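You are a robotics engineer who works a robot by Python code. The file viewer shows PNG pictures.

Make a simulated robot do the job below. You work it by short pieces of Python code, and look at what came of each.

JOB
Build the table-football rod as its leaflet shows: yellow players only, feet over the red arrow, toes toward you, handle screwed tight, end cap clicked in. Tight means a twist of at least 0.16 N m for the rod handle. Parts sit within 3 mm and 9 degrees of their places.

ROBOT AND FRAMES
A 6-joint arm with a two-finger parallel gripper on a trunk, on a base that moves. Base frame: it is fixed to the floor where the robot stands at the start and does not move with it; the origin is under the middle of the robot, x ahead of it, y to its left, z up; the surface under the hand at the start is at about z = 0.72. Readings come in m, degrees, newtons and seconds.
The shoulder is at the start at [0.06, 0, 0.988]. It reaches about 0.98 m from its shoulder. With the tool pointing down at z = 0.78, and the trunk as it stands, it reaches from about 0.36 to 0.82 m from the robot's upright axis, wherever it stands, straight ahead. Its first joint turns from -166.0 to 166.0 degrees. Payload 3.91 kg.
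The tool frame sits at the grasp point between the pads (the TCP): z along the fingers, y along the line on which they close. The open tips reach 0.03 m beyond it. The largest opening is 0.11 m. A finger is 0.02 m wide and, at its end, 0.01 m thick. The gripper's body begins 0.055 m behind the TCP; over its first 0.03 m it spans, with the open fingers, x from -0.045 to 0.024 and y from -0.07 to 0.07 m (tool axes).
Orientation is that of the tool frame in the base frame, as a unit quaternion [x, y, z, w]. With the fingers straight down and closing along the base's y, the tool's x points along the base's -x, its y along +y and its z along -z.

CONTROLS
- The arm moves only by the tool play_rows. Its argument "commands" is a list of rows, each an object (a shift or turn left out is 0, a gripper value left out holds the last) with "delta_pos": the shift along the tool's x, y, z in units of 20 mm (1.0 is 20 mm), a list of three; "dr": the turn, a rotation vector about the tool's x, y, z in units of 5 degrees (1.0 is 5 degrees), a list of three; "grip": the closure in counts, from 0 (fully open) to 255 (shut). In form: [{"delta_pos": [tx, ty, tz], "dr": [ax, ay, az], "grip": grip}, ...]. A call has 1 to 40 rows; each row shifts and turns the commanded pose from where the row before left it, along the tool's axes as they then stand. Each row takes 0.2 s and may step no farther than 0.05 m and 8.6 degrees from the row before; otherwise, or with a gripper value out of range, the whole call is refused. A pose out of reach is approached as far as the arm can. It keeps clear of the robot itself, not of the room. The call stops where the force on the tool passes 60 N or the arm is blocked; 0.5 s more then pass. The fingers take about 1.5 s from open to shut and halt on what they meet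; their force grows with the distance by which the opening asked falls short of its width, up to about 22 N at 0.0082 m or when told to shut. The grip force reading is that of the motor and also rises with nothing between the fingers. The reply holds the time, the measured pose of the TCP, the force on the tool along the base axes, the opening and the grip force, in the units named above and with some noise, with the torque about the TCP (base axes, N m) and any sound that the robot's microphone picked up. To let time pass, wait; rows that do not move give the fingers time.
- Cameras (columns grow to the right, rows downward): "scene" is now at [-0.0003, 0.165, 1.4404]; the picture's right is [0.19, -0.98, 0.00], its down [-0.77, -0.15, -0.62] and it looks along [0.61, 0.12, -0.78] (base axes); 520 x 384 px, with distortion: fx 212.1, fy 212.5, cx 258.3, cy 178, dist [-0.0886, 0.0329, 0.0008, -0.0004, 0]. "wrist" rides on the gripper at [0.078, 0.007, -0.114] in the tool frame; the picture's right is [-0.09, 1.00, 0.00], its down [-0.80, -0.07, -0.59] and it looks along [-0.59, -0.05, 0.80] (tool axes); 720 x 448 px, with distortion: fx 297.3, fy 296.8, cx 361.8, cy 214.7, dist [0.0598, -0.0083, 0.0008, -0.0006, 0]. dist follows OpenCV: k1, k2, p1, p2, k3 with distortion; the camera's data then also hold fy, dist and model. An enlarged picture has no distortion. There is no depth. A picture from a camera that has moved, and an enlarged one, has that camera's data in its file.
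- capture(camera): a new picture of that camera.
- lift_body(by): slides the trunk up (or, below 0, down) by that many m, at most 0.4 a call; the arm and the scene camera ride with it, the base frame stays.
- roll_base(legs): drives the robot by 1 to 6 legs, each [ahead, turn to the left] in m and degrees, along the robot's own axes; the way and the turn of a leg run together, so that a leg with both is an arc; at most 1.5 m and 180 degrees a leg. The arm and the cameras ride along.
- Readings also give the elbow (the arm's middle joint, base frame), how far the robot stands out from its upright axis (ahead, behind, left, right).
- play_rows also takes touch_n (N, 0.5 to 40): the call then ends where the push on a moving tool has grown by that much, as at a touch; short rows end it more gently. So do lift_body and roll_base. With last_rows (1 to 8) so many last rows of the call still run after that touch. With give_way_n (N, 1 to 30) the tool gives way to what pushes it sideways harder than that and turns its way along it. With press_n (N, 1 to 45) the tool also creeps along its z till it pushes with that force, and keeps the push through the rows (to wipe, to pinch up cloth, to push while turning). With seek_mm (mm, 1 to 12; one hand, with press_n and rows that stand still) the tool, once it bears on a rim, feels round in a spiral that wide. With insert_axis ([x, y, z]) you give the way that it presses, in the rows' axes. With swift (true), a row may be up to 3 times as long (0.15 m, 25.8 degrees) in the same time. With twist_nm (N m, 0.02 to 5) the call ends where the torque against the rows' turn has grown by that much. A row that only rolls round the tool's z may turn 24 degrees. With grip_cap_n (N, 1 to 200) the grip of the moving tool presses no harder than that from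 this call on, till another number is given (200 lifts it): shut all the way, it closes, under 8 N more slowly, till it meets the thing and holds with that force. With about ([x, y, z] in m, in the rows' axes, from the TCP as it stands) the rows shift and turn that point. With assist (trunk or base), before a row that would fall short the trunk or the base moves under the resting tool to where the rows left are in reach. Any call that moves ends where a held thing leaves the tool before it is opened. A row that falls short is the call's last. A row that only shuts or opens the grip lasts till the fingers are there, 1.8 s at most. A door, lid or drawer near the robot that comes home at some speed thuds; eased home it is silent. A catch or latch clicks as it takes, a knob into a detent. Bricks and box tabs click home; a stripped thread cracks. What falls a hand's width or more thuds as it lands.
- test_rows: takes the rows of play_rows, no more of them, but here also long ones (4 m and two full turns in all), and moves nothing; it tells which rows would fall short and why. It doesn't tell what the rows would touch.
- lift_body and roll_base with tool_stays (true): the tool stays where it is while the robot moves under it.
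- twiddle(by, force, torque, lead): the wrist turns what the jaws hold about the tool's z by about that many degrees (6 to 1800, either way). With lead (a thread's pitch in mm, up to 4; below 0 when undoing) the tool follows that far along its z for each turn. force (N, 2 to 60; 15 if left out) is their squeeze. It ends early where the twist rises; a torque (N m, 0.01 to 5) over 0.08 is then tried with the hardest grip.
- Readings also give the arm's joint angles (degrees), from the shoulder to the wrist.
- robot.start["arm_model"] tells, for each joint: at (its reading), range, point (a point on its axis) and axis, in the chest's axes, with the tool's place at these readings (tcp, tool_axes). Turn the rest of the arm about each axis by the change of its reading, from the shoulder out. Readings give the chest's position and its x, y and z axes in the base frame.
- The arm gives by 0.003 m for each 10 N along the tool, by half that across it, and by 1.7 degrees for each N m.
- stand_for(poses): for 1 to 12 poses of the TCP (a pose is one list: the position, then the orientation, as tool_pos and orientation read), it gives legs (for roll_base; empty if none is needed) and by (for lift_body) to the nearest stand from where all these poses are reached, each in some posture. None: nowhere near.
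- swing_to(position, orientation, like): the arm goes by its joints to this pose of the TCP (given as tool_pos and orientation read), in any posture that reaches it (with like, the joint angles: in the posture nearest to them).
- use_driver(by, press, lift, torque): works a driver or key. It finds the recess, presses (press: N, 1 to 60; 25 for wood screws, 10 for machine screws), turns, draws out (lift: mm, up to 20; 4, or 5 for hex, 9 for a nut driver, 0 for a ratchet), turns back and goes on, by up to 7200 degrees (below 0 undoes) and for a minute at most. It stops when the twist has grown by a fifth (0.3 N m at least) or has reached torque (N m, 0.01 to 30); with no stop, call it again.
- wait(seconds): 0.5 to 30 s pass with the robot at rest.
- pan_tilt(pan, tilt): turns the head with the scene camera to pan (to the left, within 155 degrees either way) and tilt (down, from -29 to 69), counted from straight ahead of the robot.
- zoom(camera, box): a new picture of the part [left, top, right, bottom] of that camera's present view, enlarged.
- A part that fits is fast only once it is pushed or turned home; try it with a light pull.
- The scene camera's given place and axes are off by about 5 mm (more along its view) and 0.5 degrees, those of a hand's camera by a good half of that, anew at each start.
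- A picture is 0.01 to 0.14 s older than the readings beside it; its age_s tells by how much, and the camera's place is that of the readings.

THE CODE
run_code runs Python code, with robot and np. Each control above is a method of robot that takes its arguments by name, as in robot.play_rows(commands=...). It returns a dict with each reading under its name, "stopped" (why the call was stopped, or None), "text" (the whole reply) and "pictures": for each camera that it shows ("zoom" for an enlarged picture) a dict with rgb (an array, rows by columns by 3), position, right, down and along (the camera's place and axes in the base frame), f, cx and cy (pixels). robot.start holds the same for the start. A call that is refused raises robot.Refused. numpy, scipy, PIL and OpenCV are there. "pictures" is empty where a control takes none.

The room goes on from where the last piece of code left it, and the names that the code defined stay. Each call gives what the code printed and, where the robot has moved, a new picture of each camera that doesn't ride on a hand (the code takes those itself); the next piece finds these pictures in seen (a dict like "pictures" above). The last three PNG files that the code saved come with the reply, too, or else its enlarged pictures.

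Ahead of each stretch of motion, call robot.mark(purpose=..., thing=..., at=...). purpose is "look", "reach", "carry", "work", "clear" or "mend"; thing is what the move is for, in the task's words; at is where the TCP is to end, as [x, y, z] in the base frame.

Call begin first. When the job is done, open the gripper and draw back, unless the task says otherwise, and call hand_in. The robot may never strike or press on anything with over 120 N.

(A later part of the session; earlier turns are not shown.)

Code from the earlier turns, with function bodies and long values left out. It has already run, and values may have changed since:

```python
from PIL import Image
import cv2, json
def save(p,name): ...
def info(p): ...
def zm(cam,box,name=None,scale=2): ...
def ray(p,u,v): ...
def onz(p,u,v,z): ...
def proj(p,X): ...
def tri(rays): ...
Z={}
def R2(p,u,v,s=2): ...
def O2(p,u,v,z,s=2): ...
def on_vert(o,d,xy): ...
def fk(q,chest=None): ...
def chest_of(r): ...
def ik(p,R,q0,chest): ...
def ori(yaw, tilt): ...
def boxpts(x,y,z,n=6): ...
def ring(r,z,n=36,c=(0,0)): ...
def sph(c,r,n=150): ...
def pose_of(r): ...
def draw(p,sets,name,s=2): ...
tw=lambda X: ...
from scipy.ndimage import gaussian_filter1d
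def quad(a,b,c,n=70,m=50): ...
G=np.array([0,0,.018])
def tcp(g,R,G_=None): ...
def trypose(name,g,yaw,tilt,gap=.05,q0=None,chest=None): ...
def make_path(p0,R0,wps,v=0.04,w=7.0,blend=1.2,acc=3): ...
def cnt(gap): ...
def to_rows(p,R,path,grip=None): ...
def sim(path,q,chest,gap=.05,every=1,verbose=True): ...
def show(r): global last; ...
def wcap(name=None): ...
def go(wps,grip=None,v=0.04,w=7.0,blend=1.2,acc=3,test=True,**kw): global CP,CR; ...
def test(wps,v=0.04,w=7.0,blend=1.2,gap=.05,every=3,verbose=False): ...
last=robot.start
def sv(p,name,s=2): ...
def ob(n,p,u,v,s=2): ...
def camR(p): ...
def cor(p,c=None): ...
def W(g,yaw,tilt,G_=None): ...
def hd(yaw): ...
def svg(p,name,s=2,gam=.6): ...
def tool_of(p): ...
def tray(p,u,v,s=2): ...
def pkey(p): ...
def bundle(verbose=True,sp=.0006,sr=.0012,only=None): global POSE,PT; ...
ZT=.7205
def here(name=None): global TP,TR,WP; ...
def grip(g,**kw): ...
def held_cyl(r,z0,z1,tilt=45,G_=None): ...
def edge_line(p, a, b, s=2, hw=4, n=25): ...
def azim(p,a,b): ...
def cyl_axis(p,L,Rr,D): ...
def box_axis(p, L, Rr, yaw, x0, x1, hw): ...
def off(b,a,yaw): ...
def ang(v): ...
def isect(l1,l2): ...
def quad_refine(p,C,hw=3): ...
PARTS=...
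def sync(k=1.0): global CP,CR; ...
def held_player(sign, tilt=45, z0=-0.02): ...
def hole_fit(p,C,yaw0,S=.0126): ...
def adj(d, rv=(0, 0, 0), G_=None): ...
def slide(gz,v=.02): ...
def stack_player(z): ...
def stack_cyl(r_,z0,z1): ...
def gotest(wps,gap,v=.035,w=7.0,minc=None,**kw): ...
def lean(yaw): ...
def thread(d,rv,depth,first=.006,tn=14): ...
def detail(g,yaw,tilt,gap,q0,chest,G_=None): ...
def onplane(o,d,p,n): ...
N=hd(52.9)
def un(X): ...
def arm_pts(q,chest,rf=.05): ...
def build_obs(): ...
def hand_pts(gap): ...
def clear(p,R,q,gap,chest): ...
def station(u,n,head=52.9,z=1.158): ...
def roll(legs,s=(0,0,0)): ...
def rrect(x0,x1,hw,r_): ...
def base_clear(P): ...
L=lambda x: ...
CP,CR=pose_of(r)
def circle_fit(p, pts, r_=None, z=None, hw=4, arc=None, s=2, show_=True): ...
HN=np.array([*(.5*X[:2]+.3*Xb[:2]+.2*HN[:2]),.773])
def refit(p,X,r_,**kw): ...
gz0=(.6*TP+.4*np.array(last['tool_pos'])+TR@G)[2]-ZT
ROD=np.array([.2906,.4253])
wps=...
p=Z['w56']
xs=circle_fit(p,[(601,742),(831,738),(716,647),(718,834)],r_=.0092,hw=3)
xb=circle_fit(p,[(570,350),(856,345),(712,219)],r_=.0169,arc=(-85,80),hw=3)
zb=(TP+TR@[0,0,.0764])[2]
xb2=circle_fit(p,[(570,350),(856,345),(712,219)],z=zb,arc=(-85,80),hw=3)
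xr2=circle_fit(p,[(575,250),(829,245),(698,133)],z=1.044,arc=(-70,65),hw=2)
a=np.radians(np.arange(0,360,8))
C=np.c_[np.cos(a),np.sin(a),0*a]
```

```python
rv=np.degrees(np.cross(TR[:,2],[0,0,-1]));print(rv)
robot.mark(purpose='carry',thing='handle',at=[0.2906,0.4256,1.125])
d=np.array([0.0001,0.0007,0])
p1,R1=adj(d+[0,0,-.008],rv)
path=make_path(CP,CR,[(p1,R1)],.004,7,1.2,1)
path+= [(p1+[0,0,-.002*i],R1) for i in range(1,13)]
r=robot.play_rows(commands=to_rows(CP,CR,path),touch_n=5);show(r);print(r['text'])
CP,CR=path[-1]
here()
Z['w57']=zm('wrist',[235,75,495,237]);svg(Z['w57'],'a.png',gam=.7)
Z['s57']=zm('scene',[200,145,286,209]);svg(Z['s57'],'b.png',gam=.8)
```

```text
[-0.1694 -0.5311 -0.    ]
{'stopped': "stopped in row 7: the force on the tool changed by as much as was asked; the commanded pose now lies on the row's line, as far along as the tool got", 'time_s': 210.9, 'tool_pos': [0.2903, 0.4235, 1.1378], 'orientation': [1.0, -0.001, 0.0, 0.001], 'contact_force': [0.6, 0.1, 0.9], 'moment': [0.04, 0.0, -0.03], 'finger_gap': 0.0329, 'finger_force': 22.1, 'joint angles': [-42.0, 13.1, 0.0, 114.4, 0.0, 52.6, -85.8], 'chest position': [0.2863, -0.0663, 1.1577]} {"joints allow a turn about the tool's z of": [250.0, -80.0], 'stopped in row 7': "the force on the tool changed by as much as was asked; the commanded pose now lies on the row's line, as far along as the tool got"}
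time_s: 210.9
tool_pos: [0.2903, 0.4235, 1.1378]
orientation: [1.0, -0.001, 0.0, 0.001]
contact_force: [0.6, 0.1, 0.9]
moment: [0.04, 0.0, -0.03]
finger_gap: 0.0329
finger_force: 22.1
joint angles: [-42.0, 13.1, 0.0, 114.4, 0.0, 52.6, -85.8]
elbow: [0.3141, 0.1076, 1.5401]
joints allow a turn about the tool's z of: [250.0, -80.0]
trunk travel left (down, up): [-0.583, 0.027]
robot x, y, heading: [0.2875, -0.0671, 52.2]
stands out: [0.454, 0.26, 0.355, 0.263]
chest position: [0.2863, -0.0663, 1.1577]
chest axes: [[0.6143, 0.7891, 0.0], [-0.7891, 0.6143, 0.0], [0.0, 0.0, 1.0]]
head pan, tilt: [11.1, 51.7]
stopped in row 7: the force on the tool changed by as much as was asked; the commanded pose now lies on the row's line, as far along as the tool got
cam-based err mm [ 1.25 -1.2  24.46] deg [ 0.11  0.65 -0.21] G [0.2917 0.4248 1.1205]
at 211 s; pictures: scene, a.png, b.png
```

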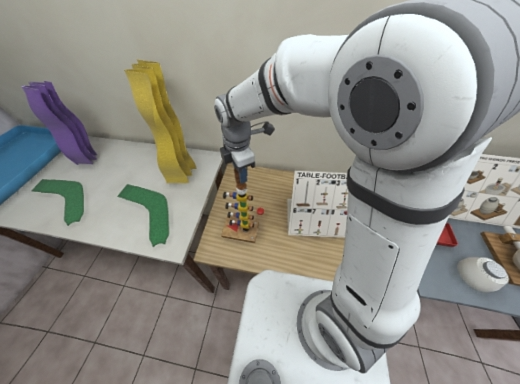

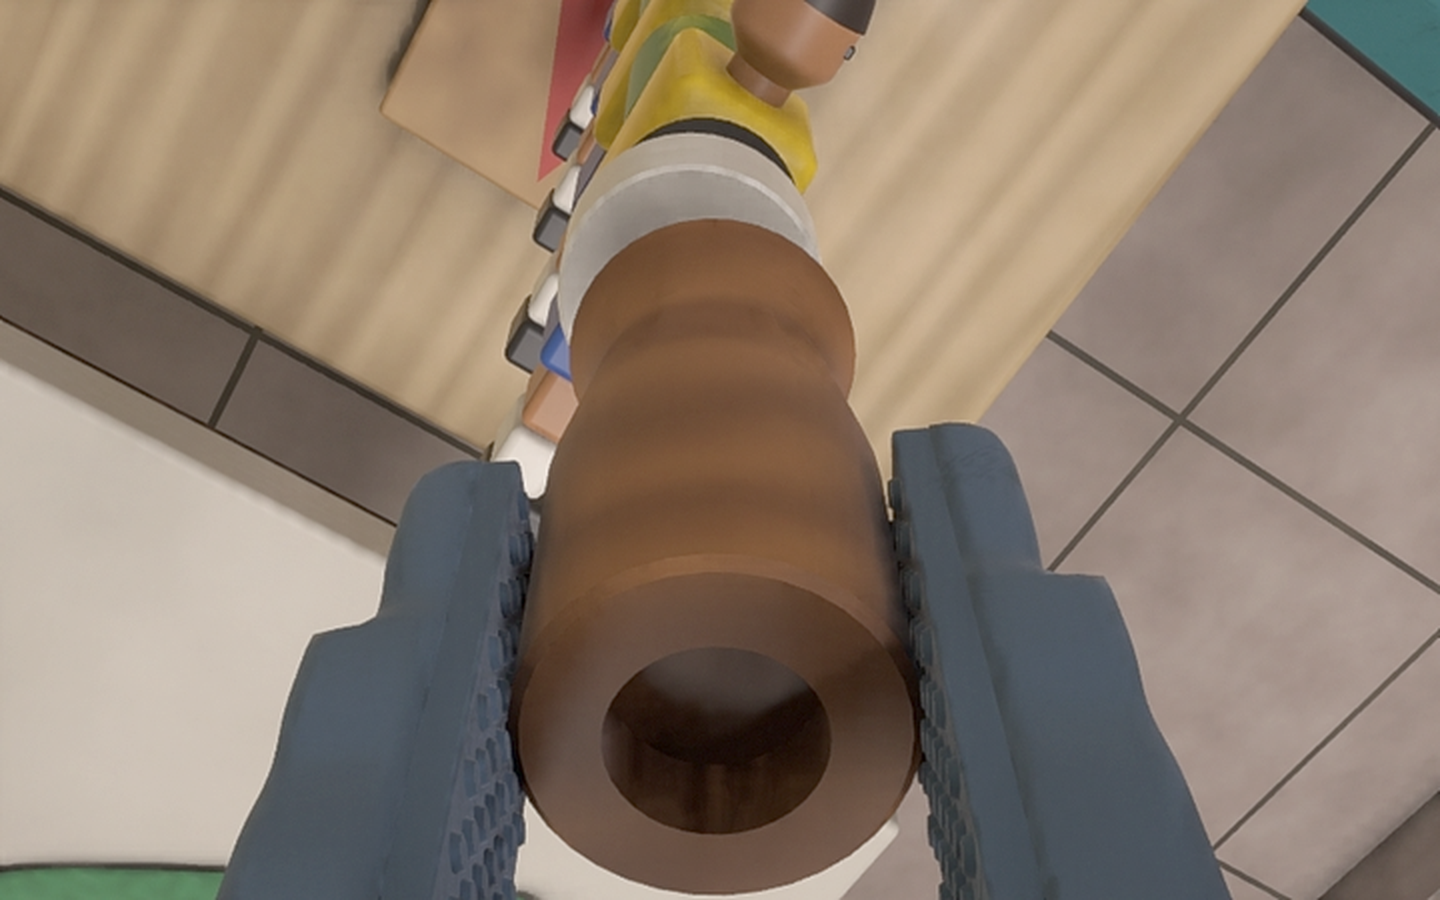

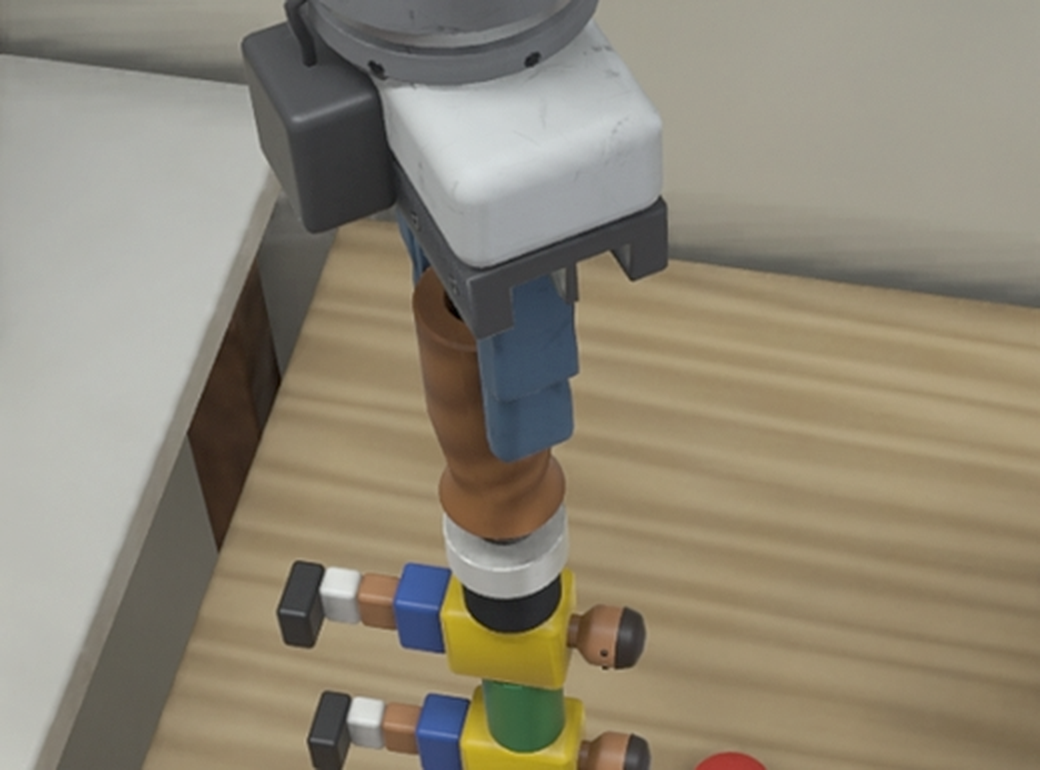

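```python
CP,CR=pose_of(last);sync(1.0)
p=Z['w57']
xb=circle_fit(p,[(570,350),(856,345),(712,219)],r_=.0169,arc=(-85,80),hw=3)
xr=circle_fit(p,[(562,270),(815,245),(690,165)],r_=.017,arc=(-60,75),hw=2)
xr2=circle_fit(p,[(562,270),(815,245),(690,165)],z=1.0456,arc=(-60,75),hw=2)
draw(cor(p),[(xb+.0169*C,(0,255,0)),(xr+.017*C,(255,0,0))],'a.png')
print(TR, CR, CP)
print('offset',(xr2[:2]+[0,-.0008]-xb[:2])*1000)
```

```text
circle [0.2906 0.4245 1.064 ] res mm 0.014000000000000002
circle [0.2913 0.4271 1.0453] res mm 0.028999999999999998
circle [0.2914 0.4271 0.017 ] res mm 0.028999999999999998
[[ 1.     -0.0037 -0.0021]
 [-0.0037 -1.     -0.0011]
 [-0.0021  0.0011 -1.    ]] [[ 1.     -0.0037 -0.0021]
 [-0.0037 -1.     -0.0011]
 [-0.0021  0.0011 -1.    ]] [0.2913 0.4244 1.1382]
offset [0.7378 1.798 ]
at 211 s; pictures: a.png
```

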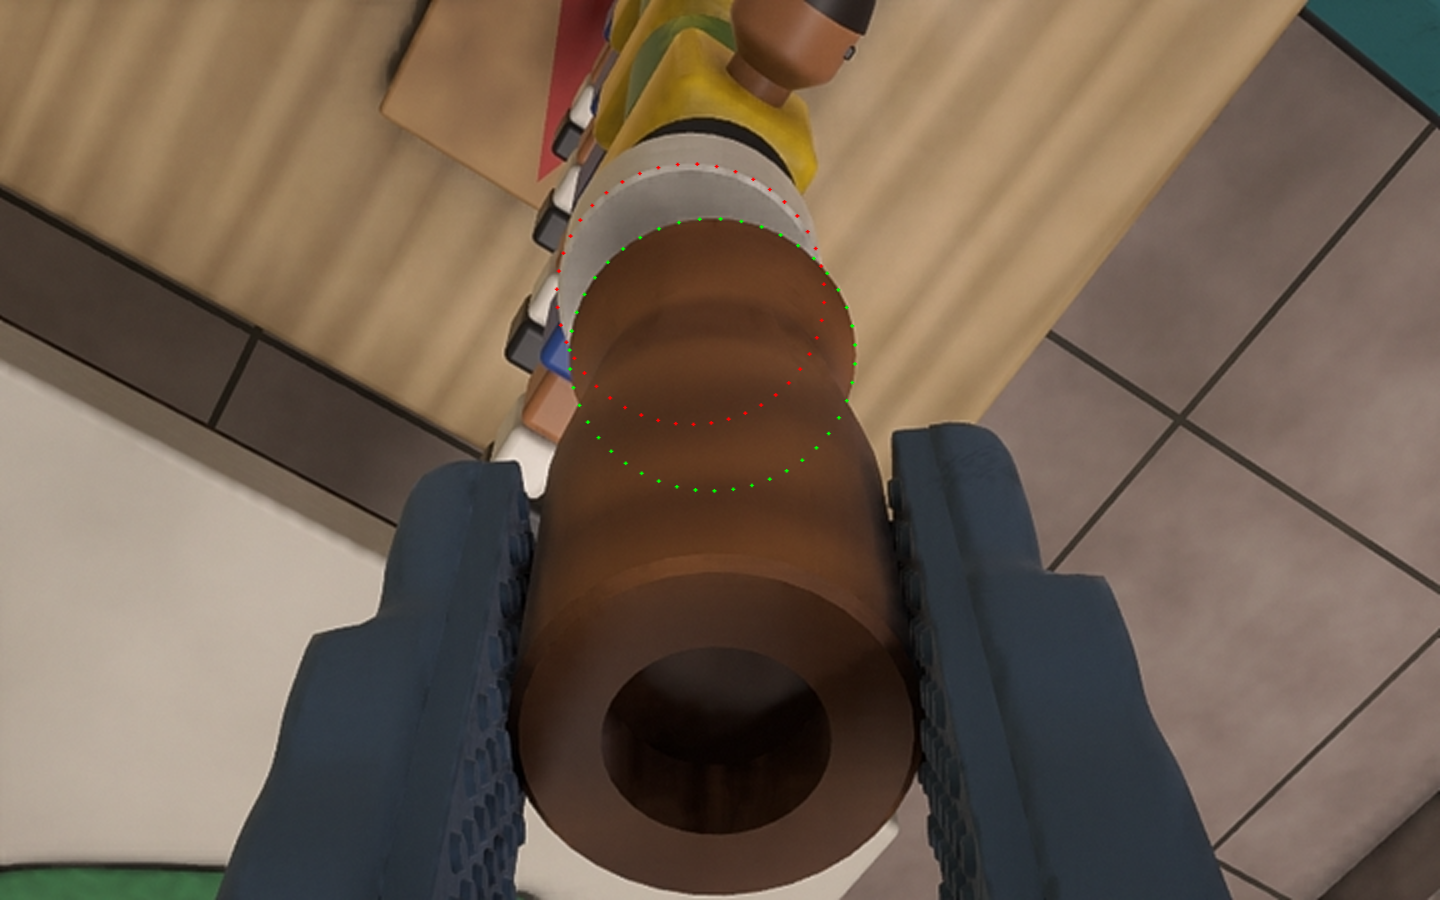

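```python
p1=CP+[.0006,.0019,0.0002]
path=[(p1,CR)]+[(p1+[0,0,-.0007],CR)]+[(p1+[0,0,-.0007-.0015*i],CR) for i in range(1,13)]
r=robot.play_rows(commands=to_rows(CP,CR,path),touch_n=7);show(r);print(r['text'])
CP,CR=path[-1]
if r['stopped']: CP,CR=pose_of(r)
here()
if r['stopped']: sync(1.0)
Z['w58']=zm('wrist',[235,75,495,237]);svg(Z['w58'],'a.png',gam=.7)
Z['s58']=zm('scene',[200,145,286,209]);svg(Z['s58'],'b.png',gam=.8)
```

```text
{'stopped': "stopped in row 10: the force on the tool changed by as much as was asked; the commanded pose now lies on the row's line, as far along as the tool got", 'time_s': 213.5, 'tool_pos': [0.2925, 0.425, 1.1305], 'orientation': [1.0, -0.001, 0.0, 0.002], 'contact_force': [-1.9, -2.8, -0.1], 'moment': [-0.04, 0.01, -0.02], 'finger_gap': 0.0329, 'finger_force': 22.2, 'joint angles': [-41.9, 14.1, 0.0, 114.6, 0.0, 51.5, -85.9], 'chest position': [0.2862, -0.0666, 1.1577]} {"joints allow a turn about the tool's z of": [250.0, -80.0], 'stopped in row 10': "the force on the tool changed by as much as was asked; the commanded pose now lies on the row's line, as far along as the tool got"}
time_s: 213.5
tool_pos: [0.2925, 0.425, 1.1305]
orientation: [1.0, -0.001, 0.0, 0.002]
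contact_force: [-1.9, -2.8, -0.1]
moment: [-0.04, 0.01, -0.02]
finger_gap: 0.0329
finger_force: 22.2
joint angles: [-41.9, 14.1, 0.0, 114.6, 0.0, 51.5, -85.9]
elbow: [0.3141, 0.1128, 1.5334]
joints allow a turn about the tool's z of: [250.0, -80.0]
trunk travel left (down, up): [-0.584, 0.026]
robot x, y, heading: [0.2875, -0.0671, 52.2]
stands out: [0.456, 0.26, 0.356, 0.263]
chest position: [0.2862, -0.0666, 1.1577]
chest axes: [[0.6143, 0.7891, 0.0003], [-0.7891, 0.6143, 0.0001], [-0.0001, -0.0003, 1.0]]
head pan, tilt: [11.1, 51.7]
stopped in row 10: the force on the tool changed by as much as was asked; the commanded pose now lies on the row's line, as far along as the tool got
cam-based err mm [-1.47  0.29 -1.33] deg [ 0.04  0.14 -0.01] G [0.291  0.4252 1.1112]
at 214 s; pictures: scene, a.png, b.png
```

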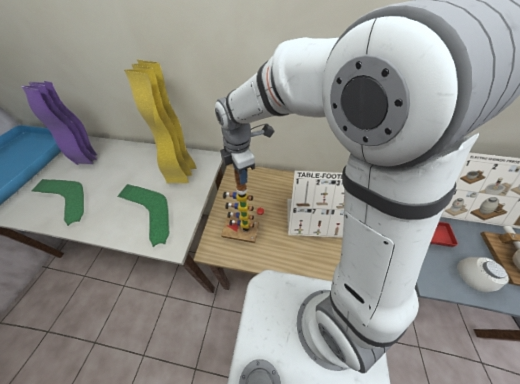

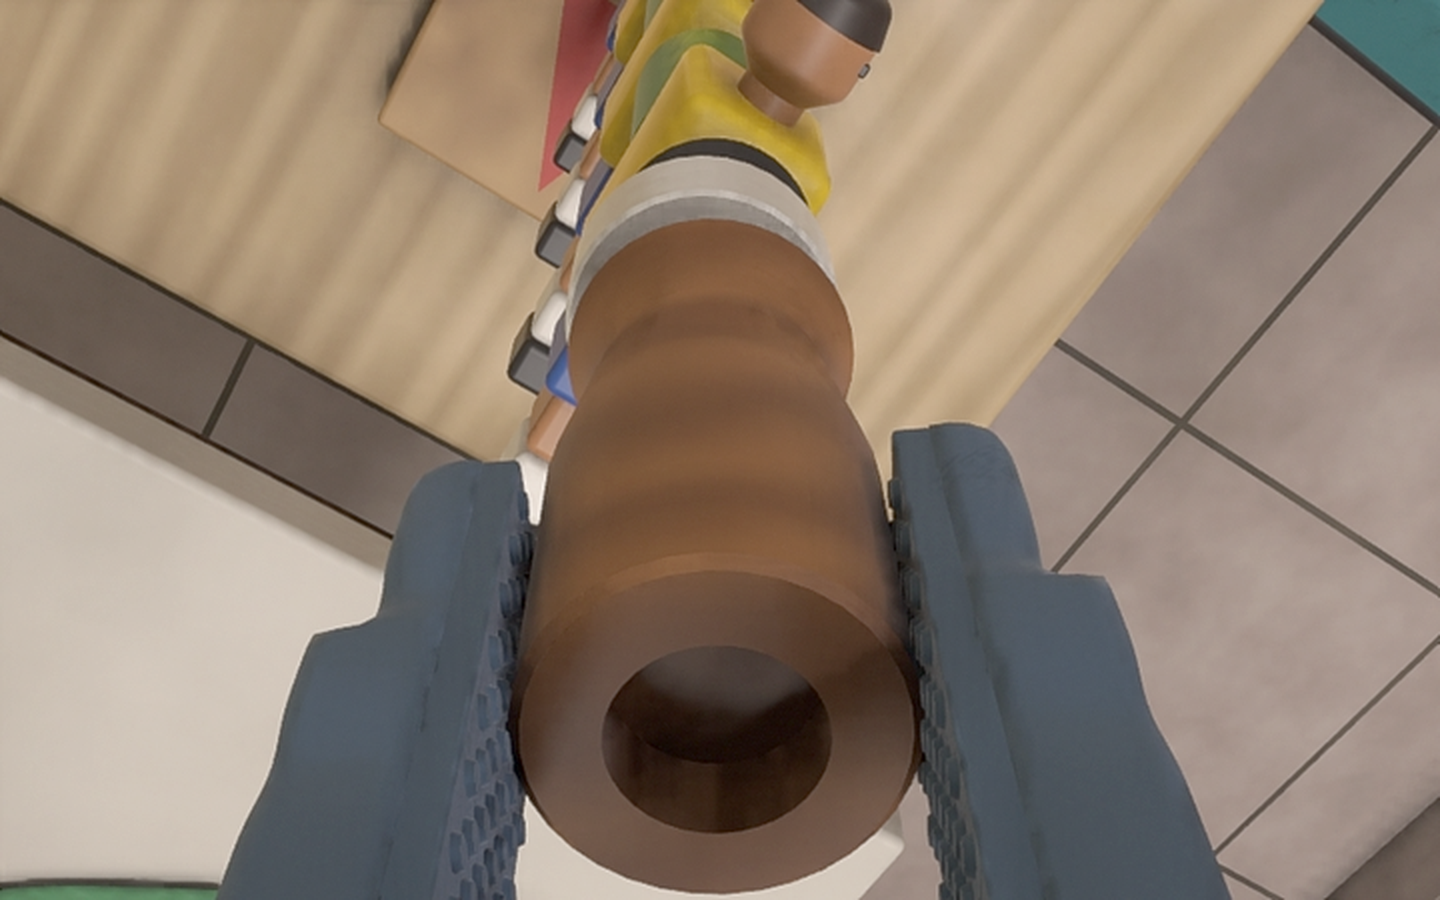

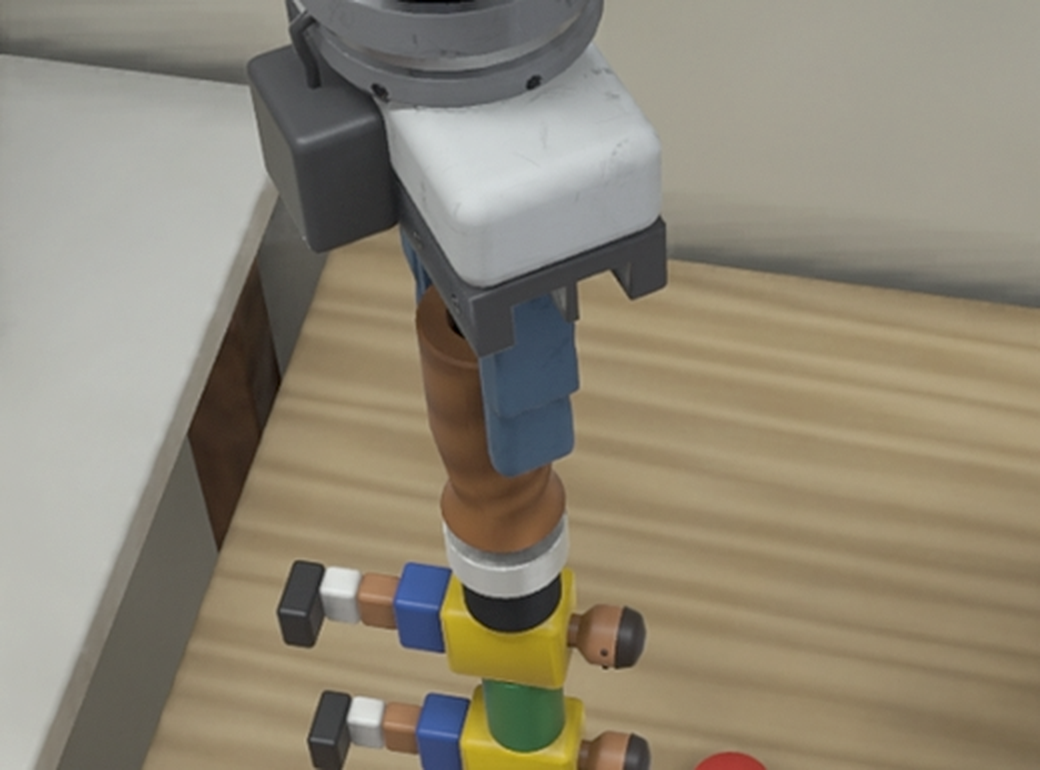

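```python
def hgap(p):
    xb=refit(p,TP+TR@[-.0007,0,.075],.0169,arc=(cama()-80,cama()+80),hw=3)
    return xb
def cama(): return np.degrees(np.arctan2(TR[1,0],TR[0,0]))
print(hgap(Z['w58']))
robot.mark(purpose='work',thing='handle',at=[0.2906,0.4253,1.122])
d=CR.T@np.array([-.0003,-.0004,0])/.02
rows=[dict(delta_pos=list(d),dr=[0,0,1.6])]+[dict(dr=[0,0,3.2])]+[dict(dr=[0,0,4.0])]*10+[dict(dr=[0,0,2.4])]
print(robot.test_rows(commands=rows)['text'])
r=robot.play_rows(commands=rows,press_n=5,twist_nm=0.22);show(r);print(r['text'])
CP,CR=pose_of(r);here();sync(1.0)
Z['w59']=zm('wrist',[235,75,495,237]);svg(Z['w59'],'a.png',gam=.7)
Z['s59']=zm('scene',[200,145,286,209]);svg(Z['s59'],'b.png',gam=.8)
```

```text
circle [0.2898 0.425  1.0545] res mm 0.023
[0.2898 0.425  1.0545]
every row is in reach
{'stopped': None, 'time_s': 216.6, 'tool_pos': [0.2907, 0.4274, 1.1294], 'orientation': [0.469, 0.883, -0.001, 0.001], 'contact_force': [-4.3, -1.0, 1.8], 'moment': [-0.03, 0.01, 0.02], 'finger_gap': 0.0329, 'finger_force': 21.4, 'joint angles': [-42.1, 14.3, 0.0, 114.6, 0.0, 51.4, 150.1], 'chest position': [0.2859, -0.0665, 1.1577]} {"joints allow a turn about the tool's z of": [20.0, -320.0]}
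time_s: 216.6
tool_pos: [0.2907, 0.4274, 1.1294]
orientation: [0.469, 0.883, -0.001, 0.001]
contact_force: [-4.3, -1.0, 1.8]
moment: [-0.03, 0.01, 0.02]
finger_gap: 0.0329
finger_force: 21.4
joint angles: [-42.1, 14.3, 0.0, 114.6, 0.0, 51.4, 150.1]
elbow: [0.3115, 0.1157, 1.5391]
joints allow a turn about the tool's z of: [20.0, -320.0]
trunk travel left (down, up): [-0.584, 0.026]
robot x, y, heading: [0.2875, -0.0671, 52.2]
stands out: [0.452, 0.26, 0.398, 0.263]
chest position: [0.2859, -0.0665, 1.1577]
chest axes: [[0.6143, 0.7891, 0.0004], [-0.7891, 0.6143, -0.0002], [-0.0004, -0.0003, 1.0]]
head pan, tilt: [11.1, 51.7]
cam-based err mm [-0.78  0.08 -1.04] deg [-0.15 -0.1  -0.01] G [0.29   0.4274 1.1104]
at 217 s; pictures: scene, a.png, b.png
```

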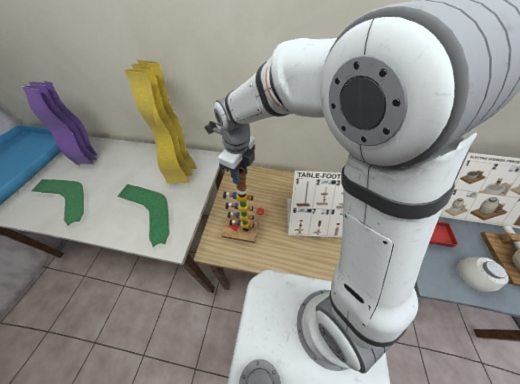

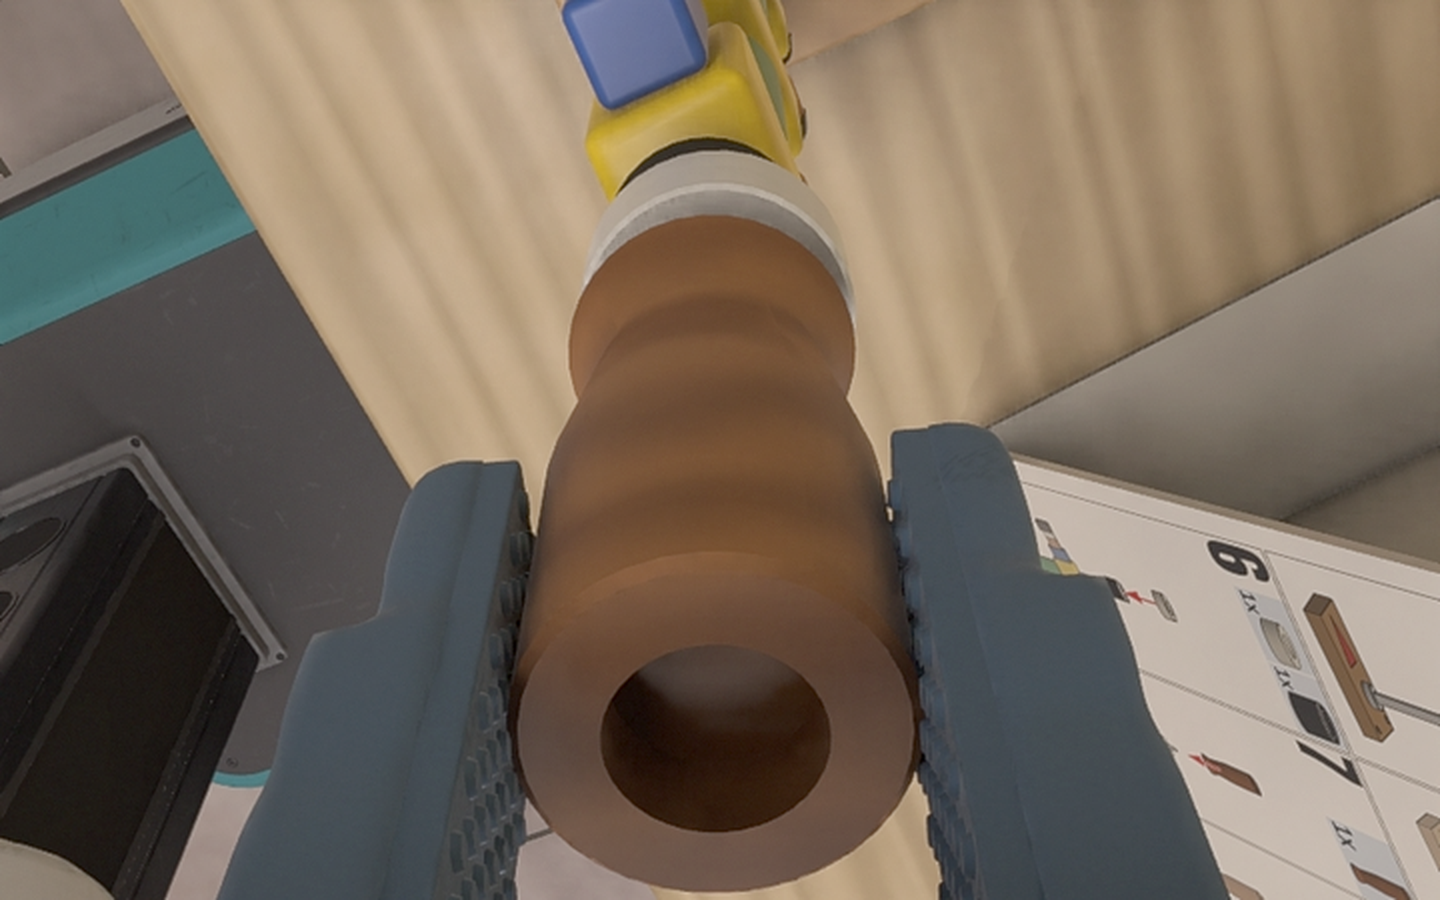

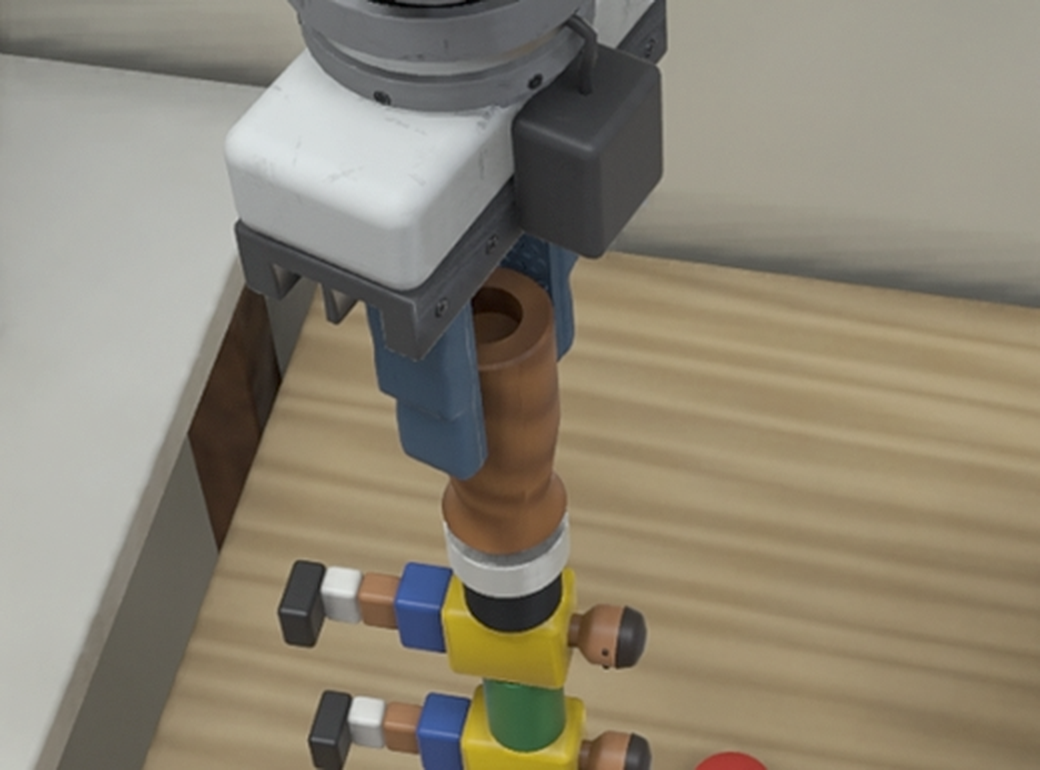

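```python
def ringfit(p,z0=1.0453):
    return refit(p,np.r_[.2908,.4268,z0],.017,arc=(cama()-60,cama()+60),hw=2)
print(hgap(Z['w59']))
xr=circle_fit(Z['w59'],[(597,255),(720,183),(843,262)],z=1.0453,arc=(cama()-60,cama()+60),hw=2)
Z['s59b']=zm('scene',[228,178,258,200],scale=2)
ims=[cv2.resize(Z[k]['rgb'][215:325,200:310],None,fx=4,fy=4,interpolation=cv2.INTER_CUBIC) for k in('s57','s58','s59')]
Image.fromarray(np.hstack(ims)).save('a.png')
for k in('s56','s57','s58','s59'):
    im=Z[k]['rgb'].astype(float)[250:310,250:260].mean(1)
    rb=(im[:,0]-im[:,2])/(im.sum(1));g=-np.gradient(gaussian_filter1d(rb,1));i=g[:35].argmax();w=np.maximum(g[i-3:i+4],0)
    L=im.mean(1);g2=-np.gradient(gaussian_filter1d(L,1));j=g2.argmax();w2=np.maximum(g2[j-3:j+4],0)
    print(k,(np.arange(i-3,i+4)*w).sum()/w.sum(),(np.arange(j-3,j+4)*w2).sum()/w2.sum())
c=cor(Z['s59']);print(np.diff(proj(c,np.array([[.285,.41,1.054],[.285,.41,1.053]])),axis=0))
```

```text
circle [0.2905 0.4269 1.0543] res mm 0.019
[0.2905 0.4269 1.0543]
circle [0.2907 0.4279 0.0168] res mm 0.023
s56 4.130250242629503 48.83913271728033
s57 18.97939980975744 48.57664917494516
s58 25.63369618266767 48.33186338514341
s59 26.19129179555977 48.22691934213417
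[[0.1151 1.0786]]
at 217 s; pictures: a.png
```

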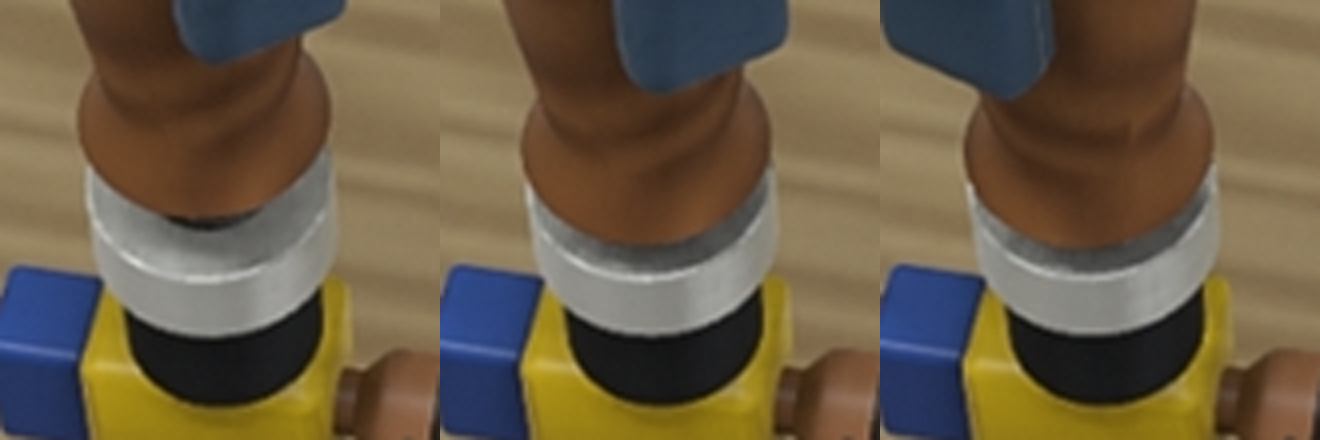

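```python
r=robot.twiddle(by=540,force=15,torque=0.22,lead=1.25);show(r);print(r['text'])
CP,CR=pose_of(r);here();sync(1.0)
Z['w60']=zm('wrist',[235,75,495,237]);svg(Z['w60'],'a.png',gam=.7)
Z['s60']=zm('scene',[200,145,286,209]);svg(Z['s60'],'b.png',gam=.8)
def sgap(k):
    im=Z[k]['rgb'].astype(float)[250:310,250:260].mean(1)
    rb=(im[:,0]-im[:,2])/(im.sum(1));g=-np.gradient(gaussian_filter1d(rb,1));i=g[:42].argmax();w=np.maximum(g[i-3:i+4],0)
    L=im.mean(1);g2=-np.gradient(gaussian_filter1d(L,1));j=g2.argmax();w2=np.maximum(g2[j-3:j+4],0)
    a,b=(np.arange(i-3,i+4)*w).sum()/w.sum(),(np.arange(j-3,j+4)*w2).sum()/w2.sum();print(k,a,b,b-a)
for k in('s58','s59','s60'): sgap(k)
```

```text
{'stopped': None, 'time_s': 239.9, 'tool_pos': [0.289, 0.4251, 1.1259], 'orientation': [0.468, 0.884, -0.006, -0.001], 'contact_force': [-0.2, -0.1, 0.8], 'moment': [0.01, 0.01, 0.0], 'finger_gap': 0.0506, 'finger_force': 0.1, 'joint angles': [-41.9, 14.5, 0.0, 114.8, 0.5, 51.3, 149.4], 'chest position': [0.2863, -0.0662, 1.1578]} {'mean force': [-0.19, 0.49, 0.28], 'fingers rolled': 540.0, 'strokes': 4}
time_s: 239.9
tool_pos: [0.289, 0.4251, 1.1259]
orientation: [0.468, 0.884, -0.006, -0.001]
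contact_force: [-0.2, -0.1, 0.8]
mean force: [-0.19, 0.49, 0.28]
moment: [0.01, 0.01, 0.0]
finger_gap: 0.0506
finger_force: 0.1
joint angles: [-41.9, 14.5, 0.0, 114.8, 0.5, 51.3, 149.4]
elbow: [0.3159, 0.1184, 1.5367]
trunk travel left (down, up): [-0.583, 0.027]
robot x, y, heading: [0.2875, -0.0671, 52.2]
stands out: [0.452, 0.26, 0.397, 0.263]
chest position: [0.2863, -0.0662, 1.1578]
chest axes: [[0.6143, 0.7891, -0.0001], [-0.7891, 0.6143, -0.0001], [0.0, 0.0001, 1.0]]
head pan, tilt: [11.1, 51.7]
fingers rolled: 540.0
strokes: 4
cam-based err mm [ 0.79 -0.11 -0.38] deg [-0.06 -0.08  0.04] G [0.2897 0.4248 1.1075]
s58 25.63369618266767 48.33186338514341 22.698167202475737
s59 26.19129179555977 48.22691934213417 22.035627546574396
s60 28.39087932206574 48.76869498442705 20.37781566236131
at 240 s; pictures: scene, a.png, b.png
```

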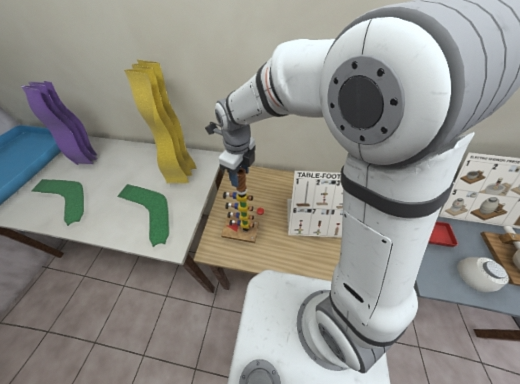

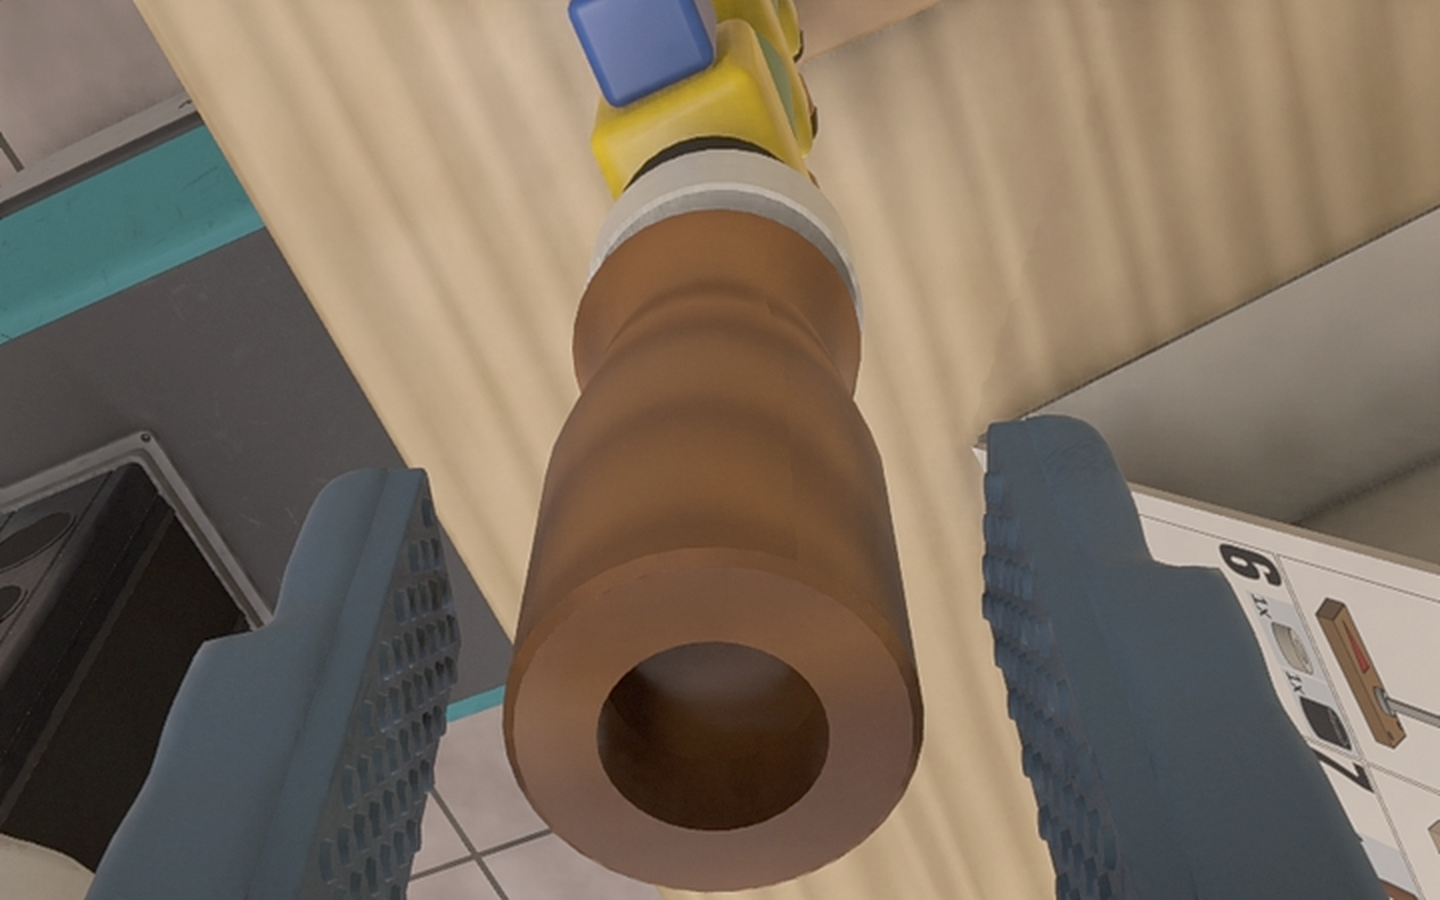

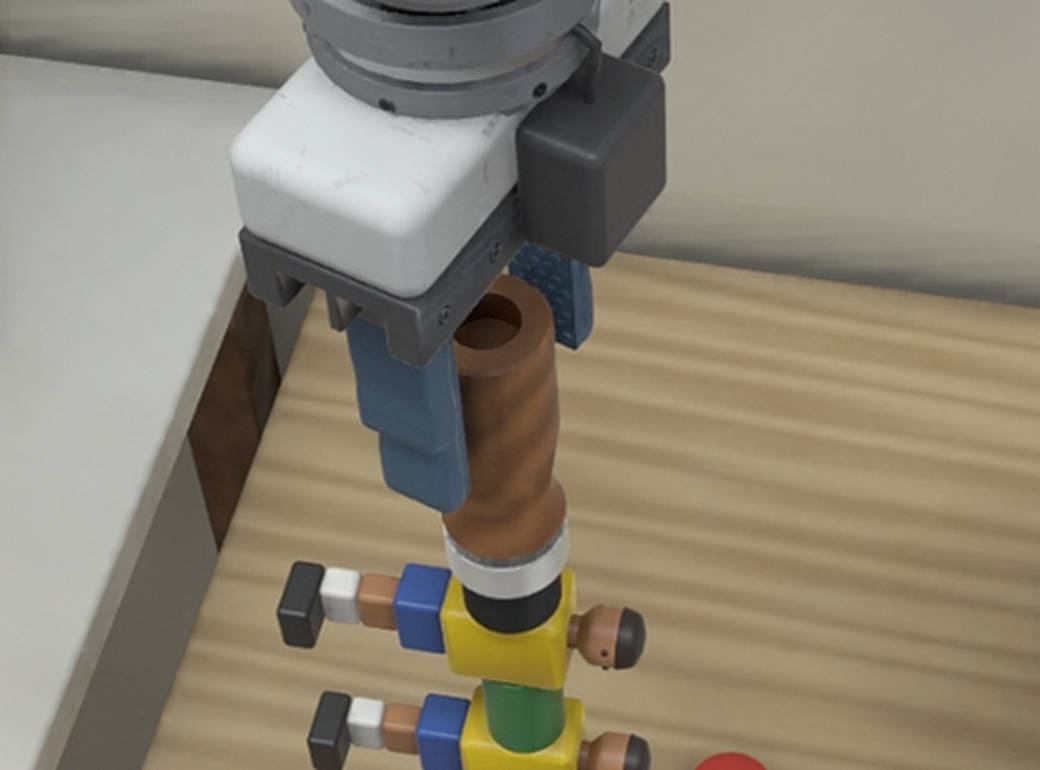

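```python
r=robot.twiddle(by=1800,force=15,torque=0.22,lead=1.25);show(r);print(r['text'])
CP,CR=pose_of(r);here();sync(1.0)
Z['w61']=zm('wrist',[235,75,495,237]);svg(Z['w61'],'a.png',gam=.7)
Z['s61']=zm('scene',[200,145,286,209]);svg(Z['s61'],'b.png',gam=.8)
for k in('s58','s59','s60','s61'): sgap(k)
```

```text
{'stopped': 'the twist at the wrist rose to the torque asked for', 'time_s': 274.9, 'tool_pos': [0.2913, 0.4261, 1.1249], 'orientation': [-0.527, 0.85, -0.006, -0.011], 'contact_force': [-0.4, -0.5, 0.9], 'moment': [0.04, 0.01, 0.01], 'finger_gap': 0.0506, 'finger_force': 0.0, 'joint angles': [-41.7, 14.9, 0.0, 114.4, 1.0, 51.8, 29.6], 'chest position': [0.2863, -0.0662, 1.1578]} {'mean force': [-0.09, -0.04, 0.39], 'fingers rolled': 660.0, 'strokes': 6}
time_s: 274.9
tool_pos: [0.2913, 0.4261, 1.1249]
orientation: [-0.527, 0.85, -0.006, -0.011]
contact_force: [-0.4, -0.5, 0.9]
mean force: [-0.09, -0.04, 0.39]
moment: [0.04, 0.01, 0.01]
finger_gap: 0.0506
finger_force: 0.0
joint angles: [-41.7, 14.9, 0.0, 114.4, 1.0, 51.8, 29.6]
elbow: [0.3111, 0.1219, 1.5324]
trunk travel left (down, up): [-0.583, 0.027]
robot x, y, heading: [0.2875, -0.0671, 52.2]
stands out: [0.455, 0.26, 0.359, 0.263]
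chest position: [0.2863, -0.0662, 1.1578]
chest axes: [[0.6143, 0.7891, -0.0001], [-0.7891, 0.6143, 0.0], [0.0, 0.0001, 1.0]]
head pan, tilt: [11.1, 51.7]
fingers rolled: 660.0
strokes: 6
stopped: the twist at the wrist rose to the torque asked for
cam-based err mm [-0.14 -0.33  0.46] deg [ 0.23 -0.17 -0.13] G [0.291  0.4254 1.1074]
s58 25.63369618266767 48.33186338514341 22.698167202475737
s59 26.19129179555977 48.22691934213417 22.035627546574396
s60 28.39087932206574 48.76869498442705 20.37781566236131
s61 31.703047184358972 48.774639539058576 17.071592354699604
at 275 s; pictures: scene, a.png, b.png
```

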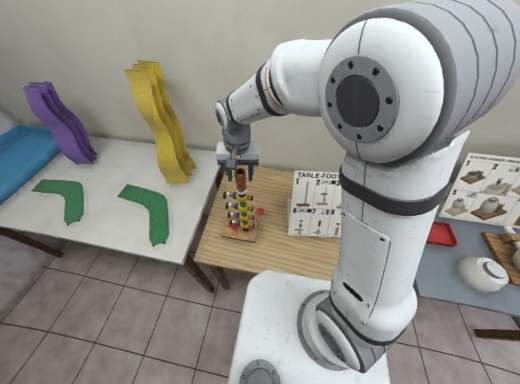

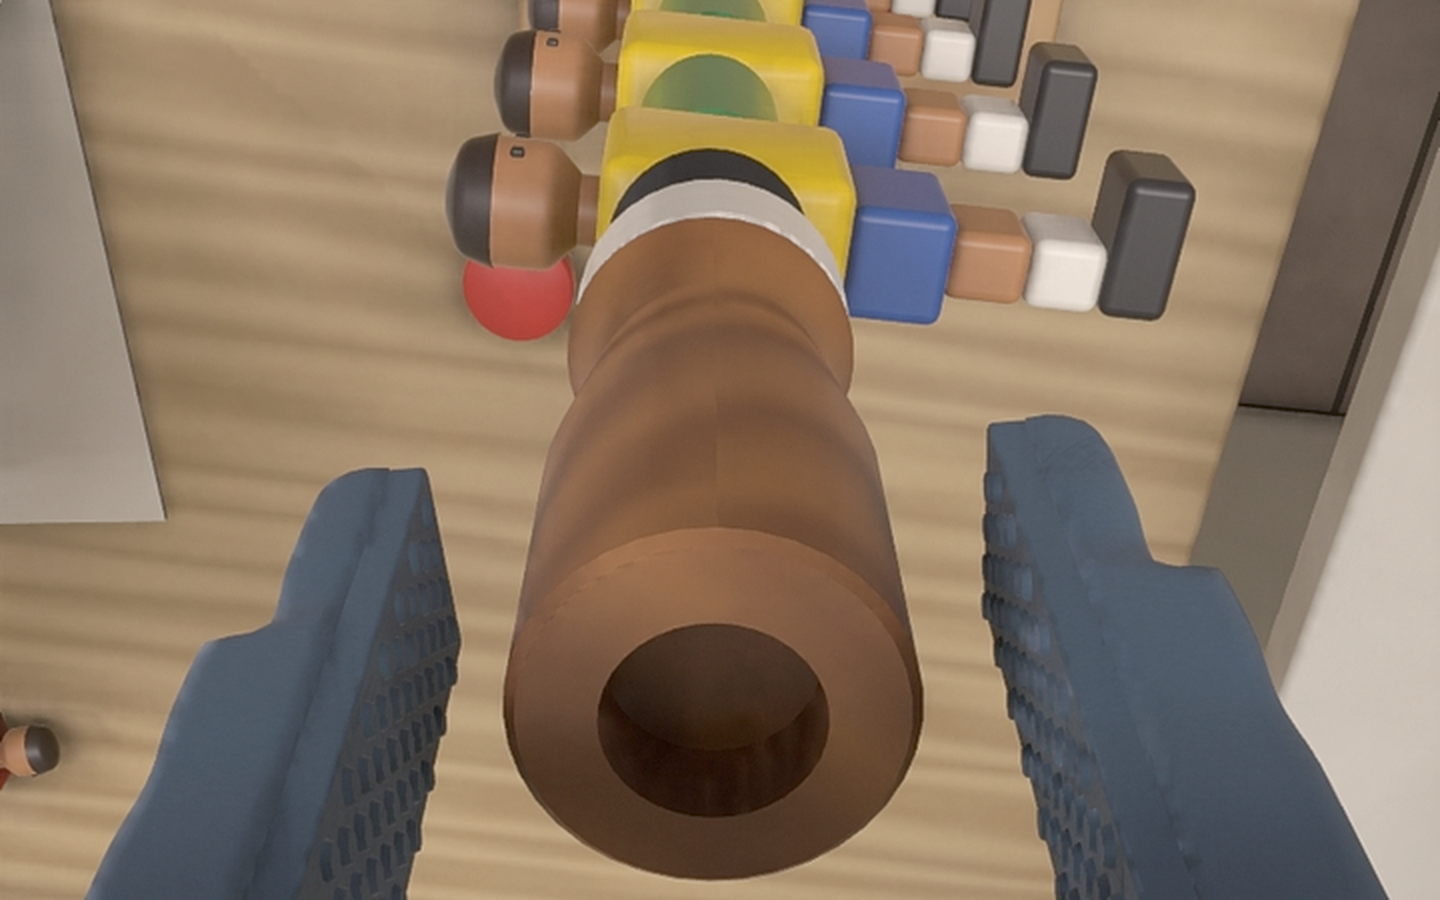

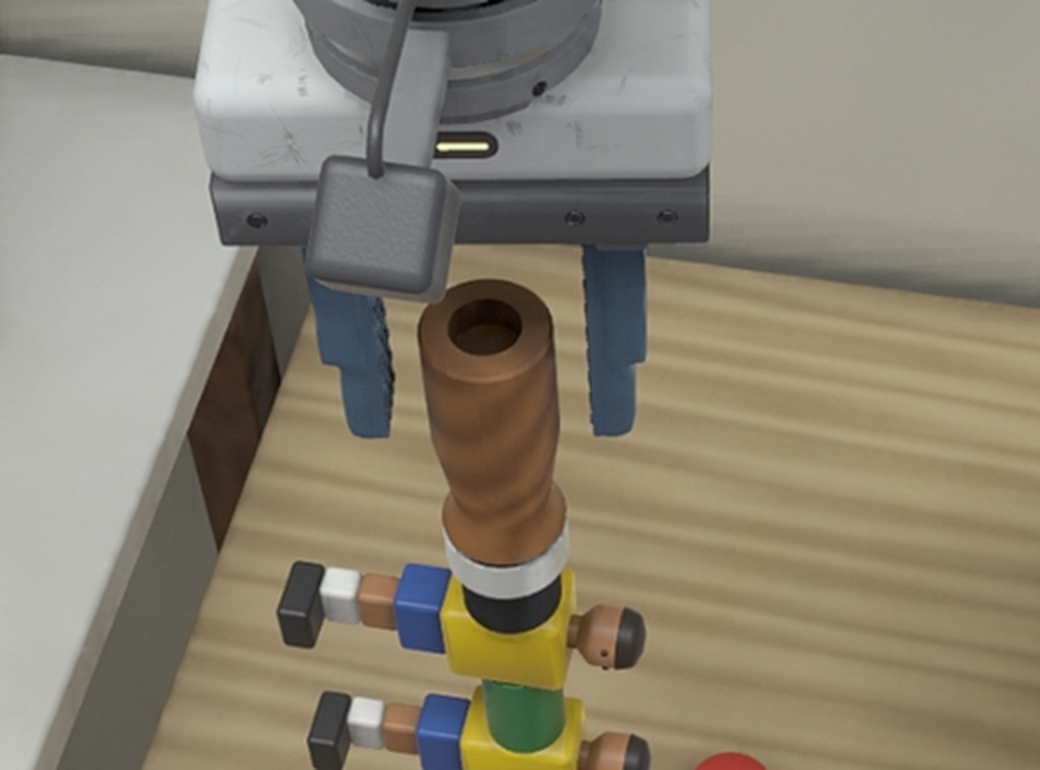

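```python
p=Z['w61']
xs=circle_fit(p,[(598,720),(829,718),(713,624),(715,816)],r_=.0092,hw=3)
xb=circle_fit(p,[(569,350),(853,345),(712,217)],r_=.0169,arc=(cama()-80,cama()+80),hw=2)
xf=circle_fit(p,[(615,700),(713,749),(812,698)],r_=.0092,arc=(cama()+180-65,cama()+180+65),hw=2)
print('w60');circle_fit(Z['w60'],[(598,738),(829,734),(713,642),(715,829)],r_=.0092,hw=3)
print('w59');circle_fit(Z['w59'],[(601,740),(831,736),(716,645),(718,832)],r_=.0092,hw=3)
print('w58');circle_fit(Z['w58'],[(601,740),(831,736),(716,645),(718,832)],r_=.0092,hw=3)
Z['s61b']=zm('scene',[222,176,266,209]);svg(Z['s61b'],'a.png',gam=.8)
Z['l61']=zm('scene',[285,165,375,240]);svg(Z['l61'],'b.png',gam=1)
print(PARTS.keys())
```

```text
circle [0.2903 0.4243 1.1301] res mm 0.011
circle [0.2908 0.4252 1.0511] res mm 0.027000000000000003
circle [0.2899 0.4237 1.1212] res mm 0.031
w60
circle [0.2894 0.4258 1.131 ] res mm 0.014000000000000002
w59
circle [0.2901 0.4276 1.1331] res mm 0.012
w58
circle [0.2909 0.425  1.1338] res mm 0.013000000000000001
dict_keys(['cap', 'red', 'redf', 'redh'])
at 275 s; pictures: a.png, b.png
```

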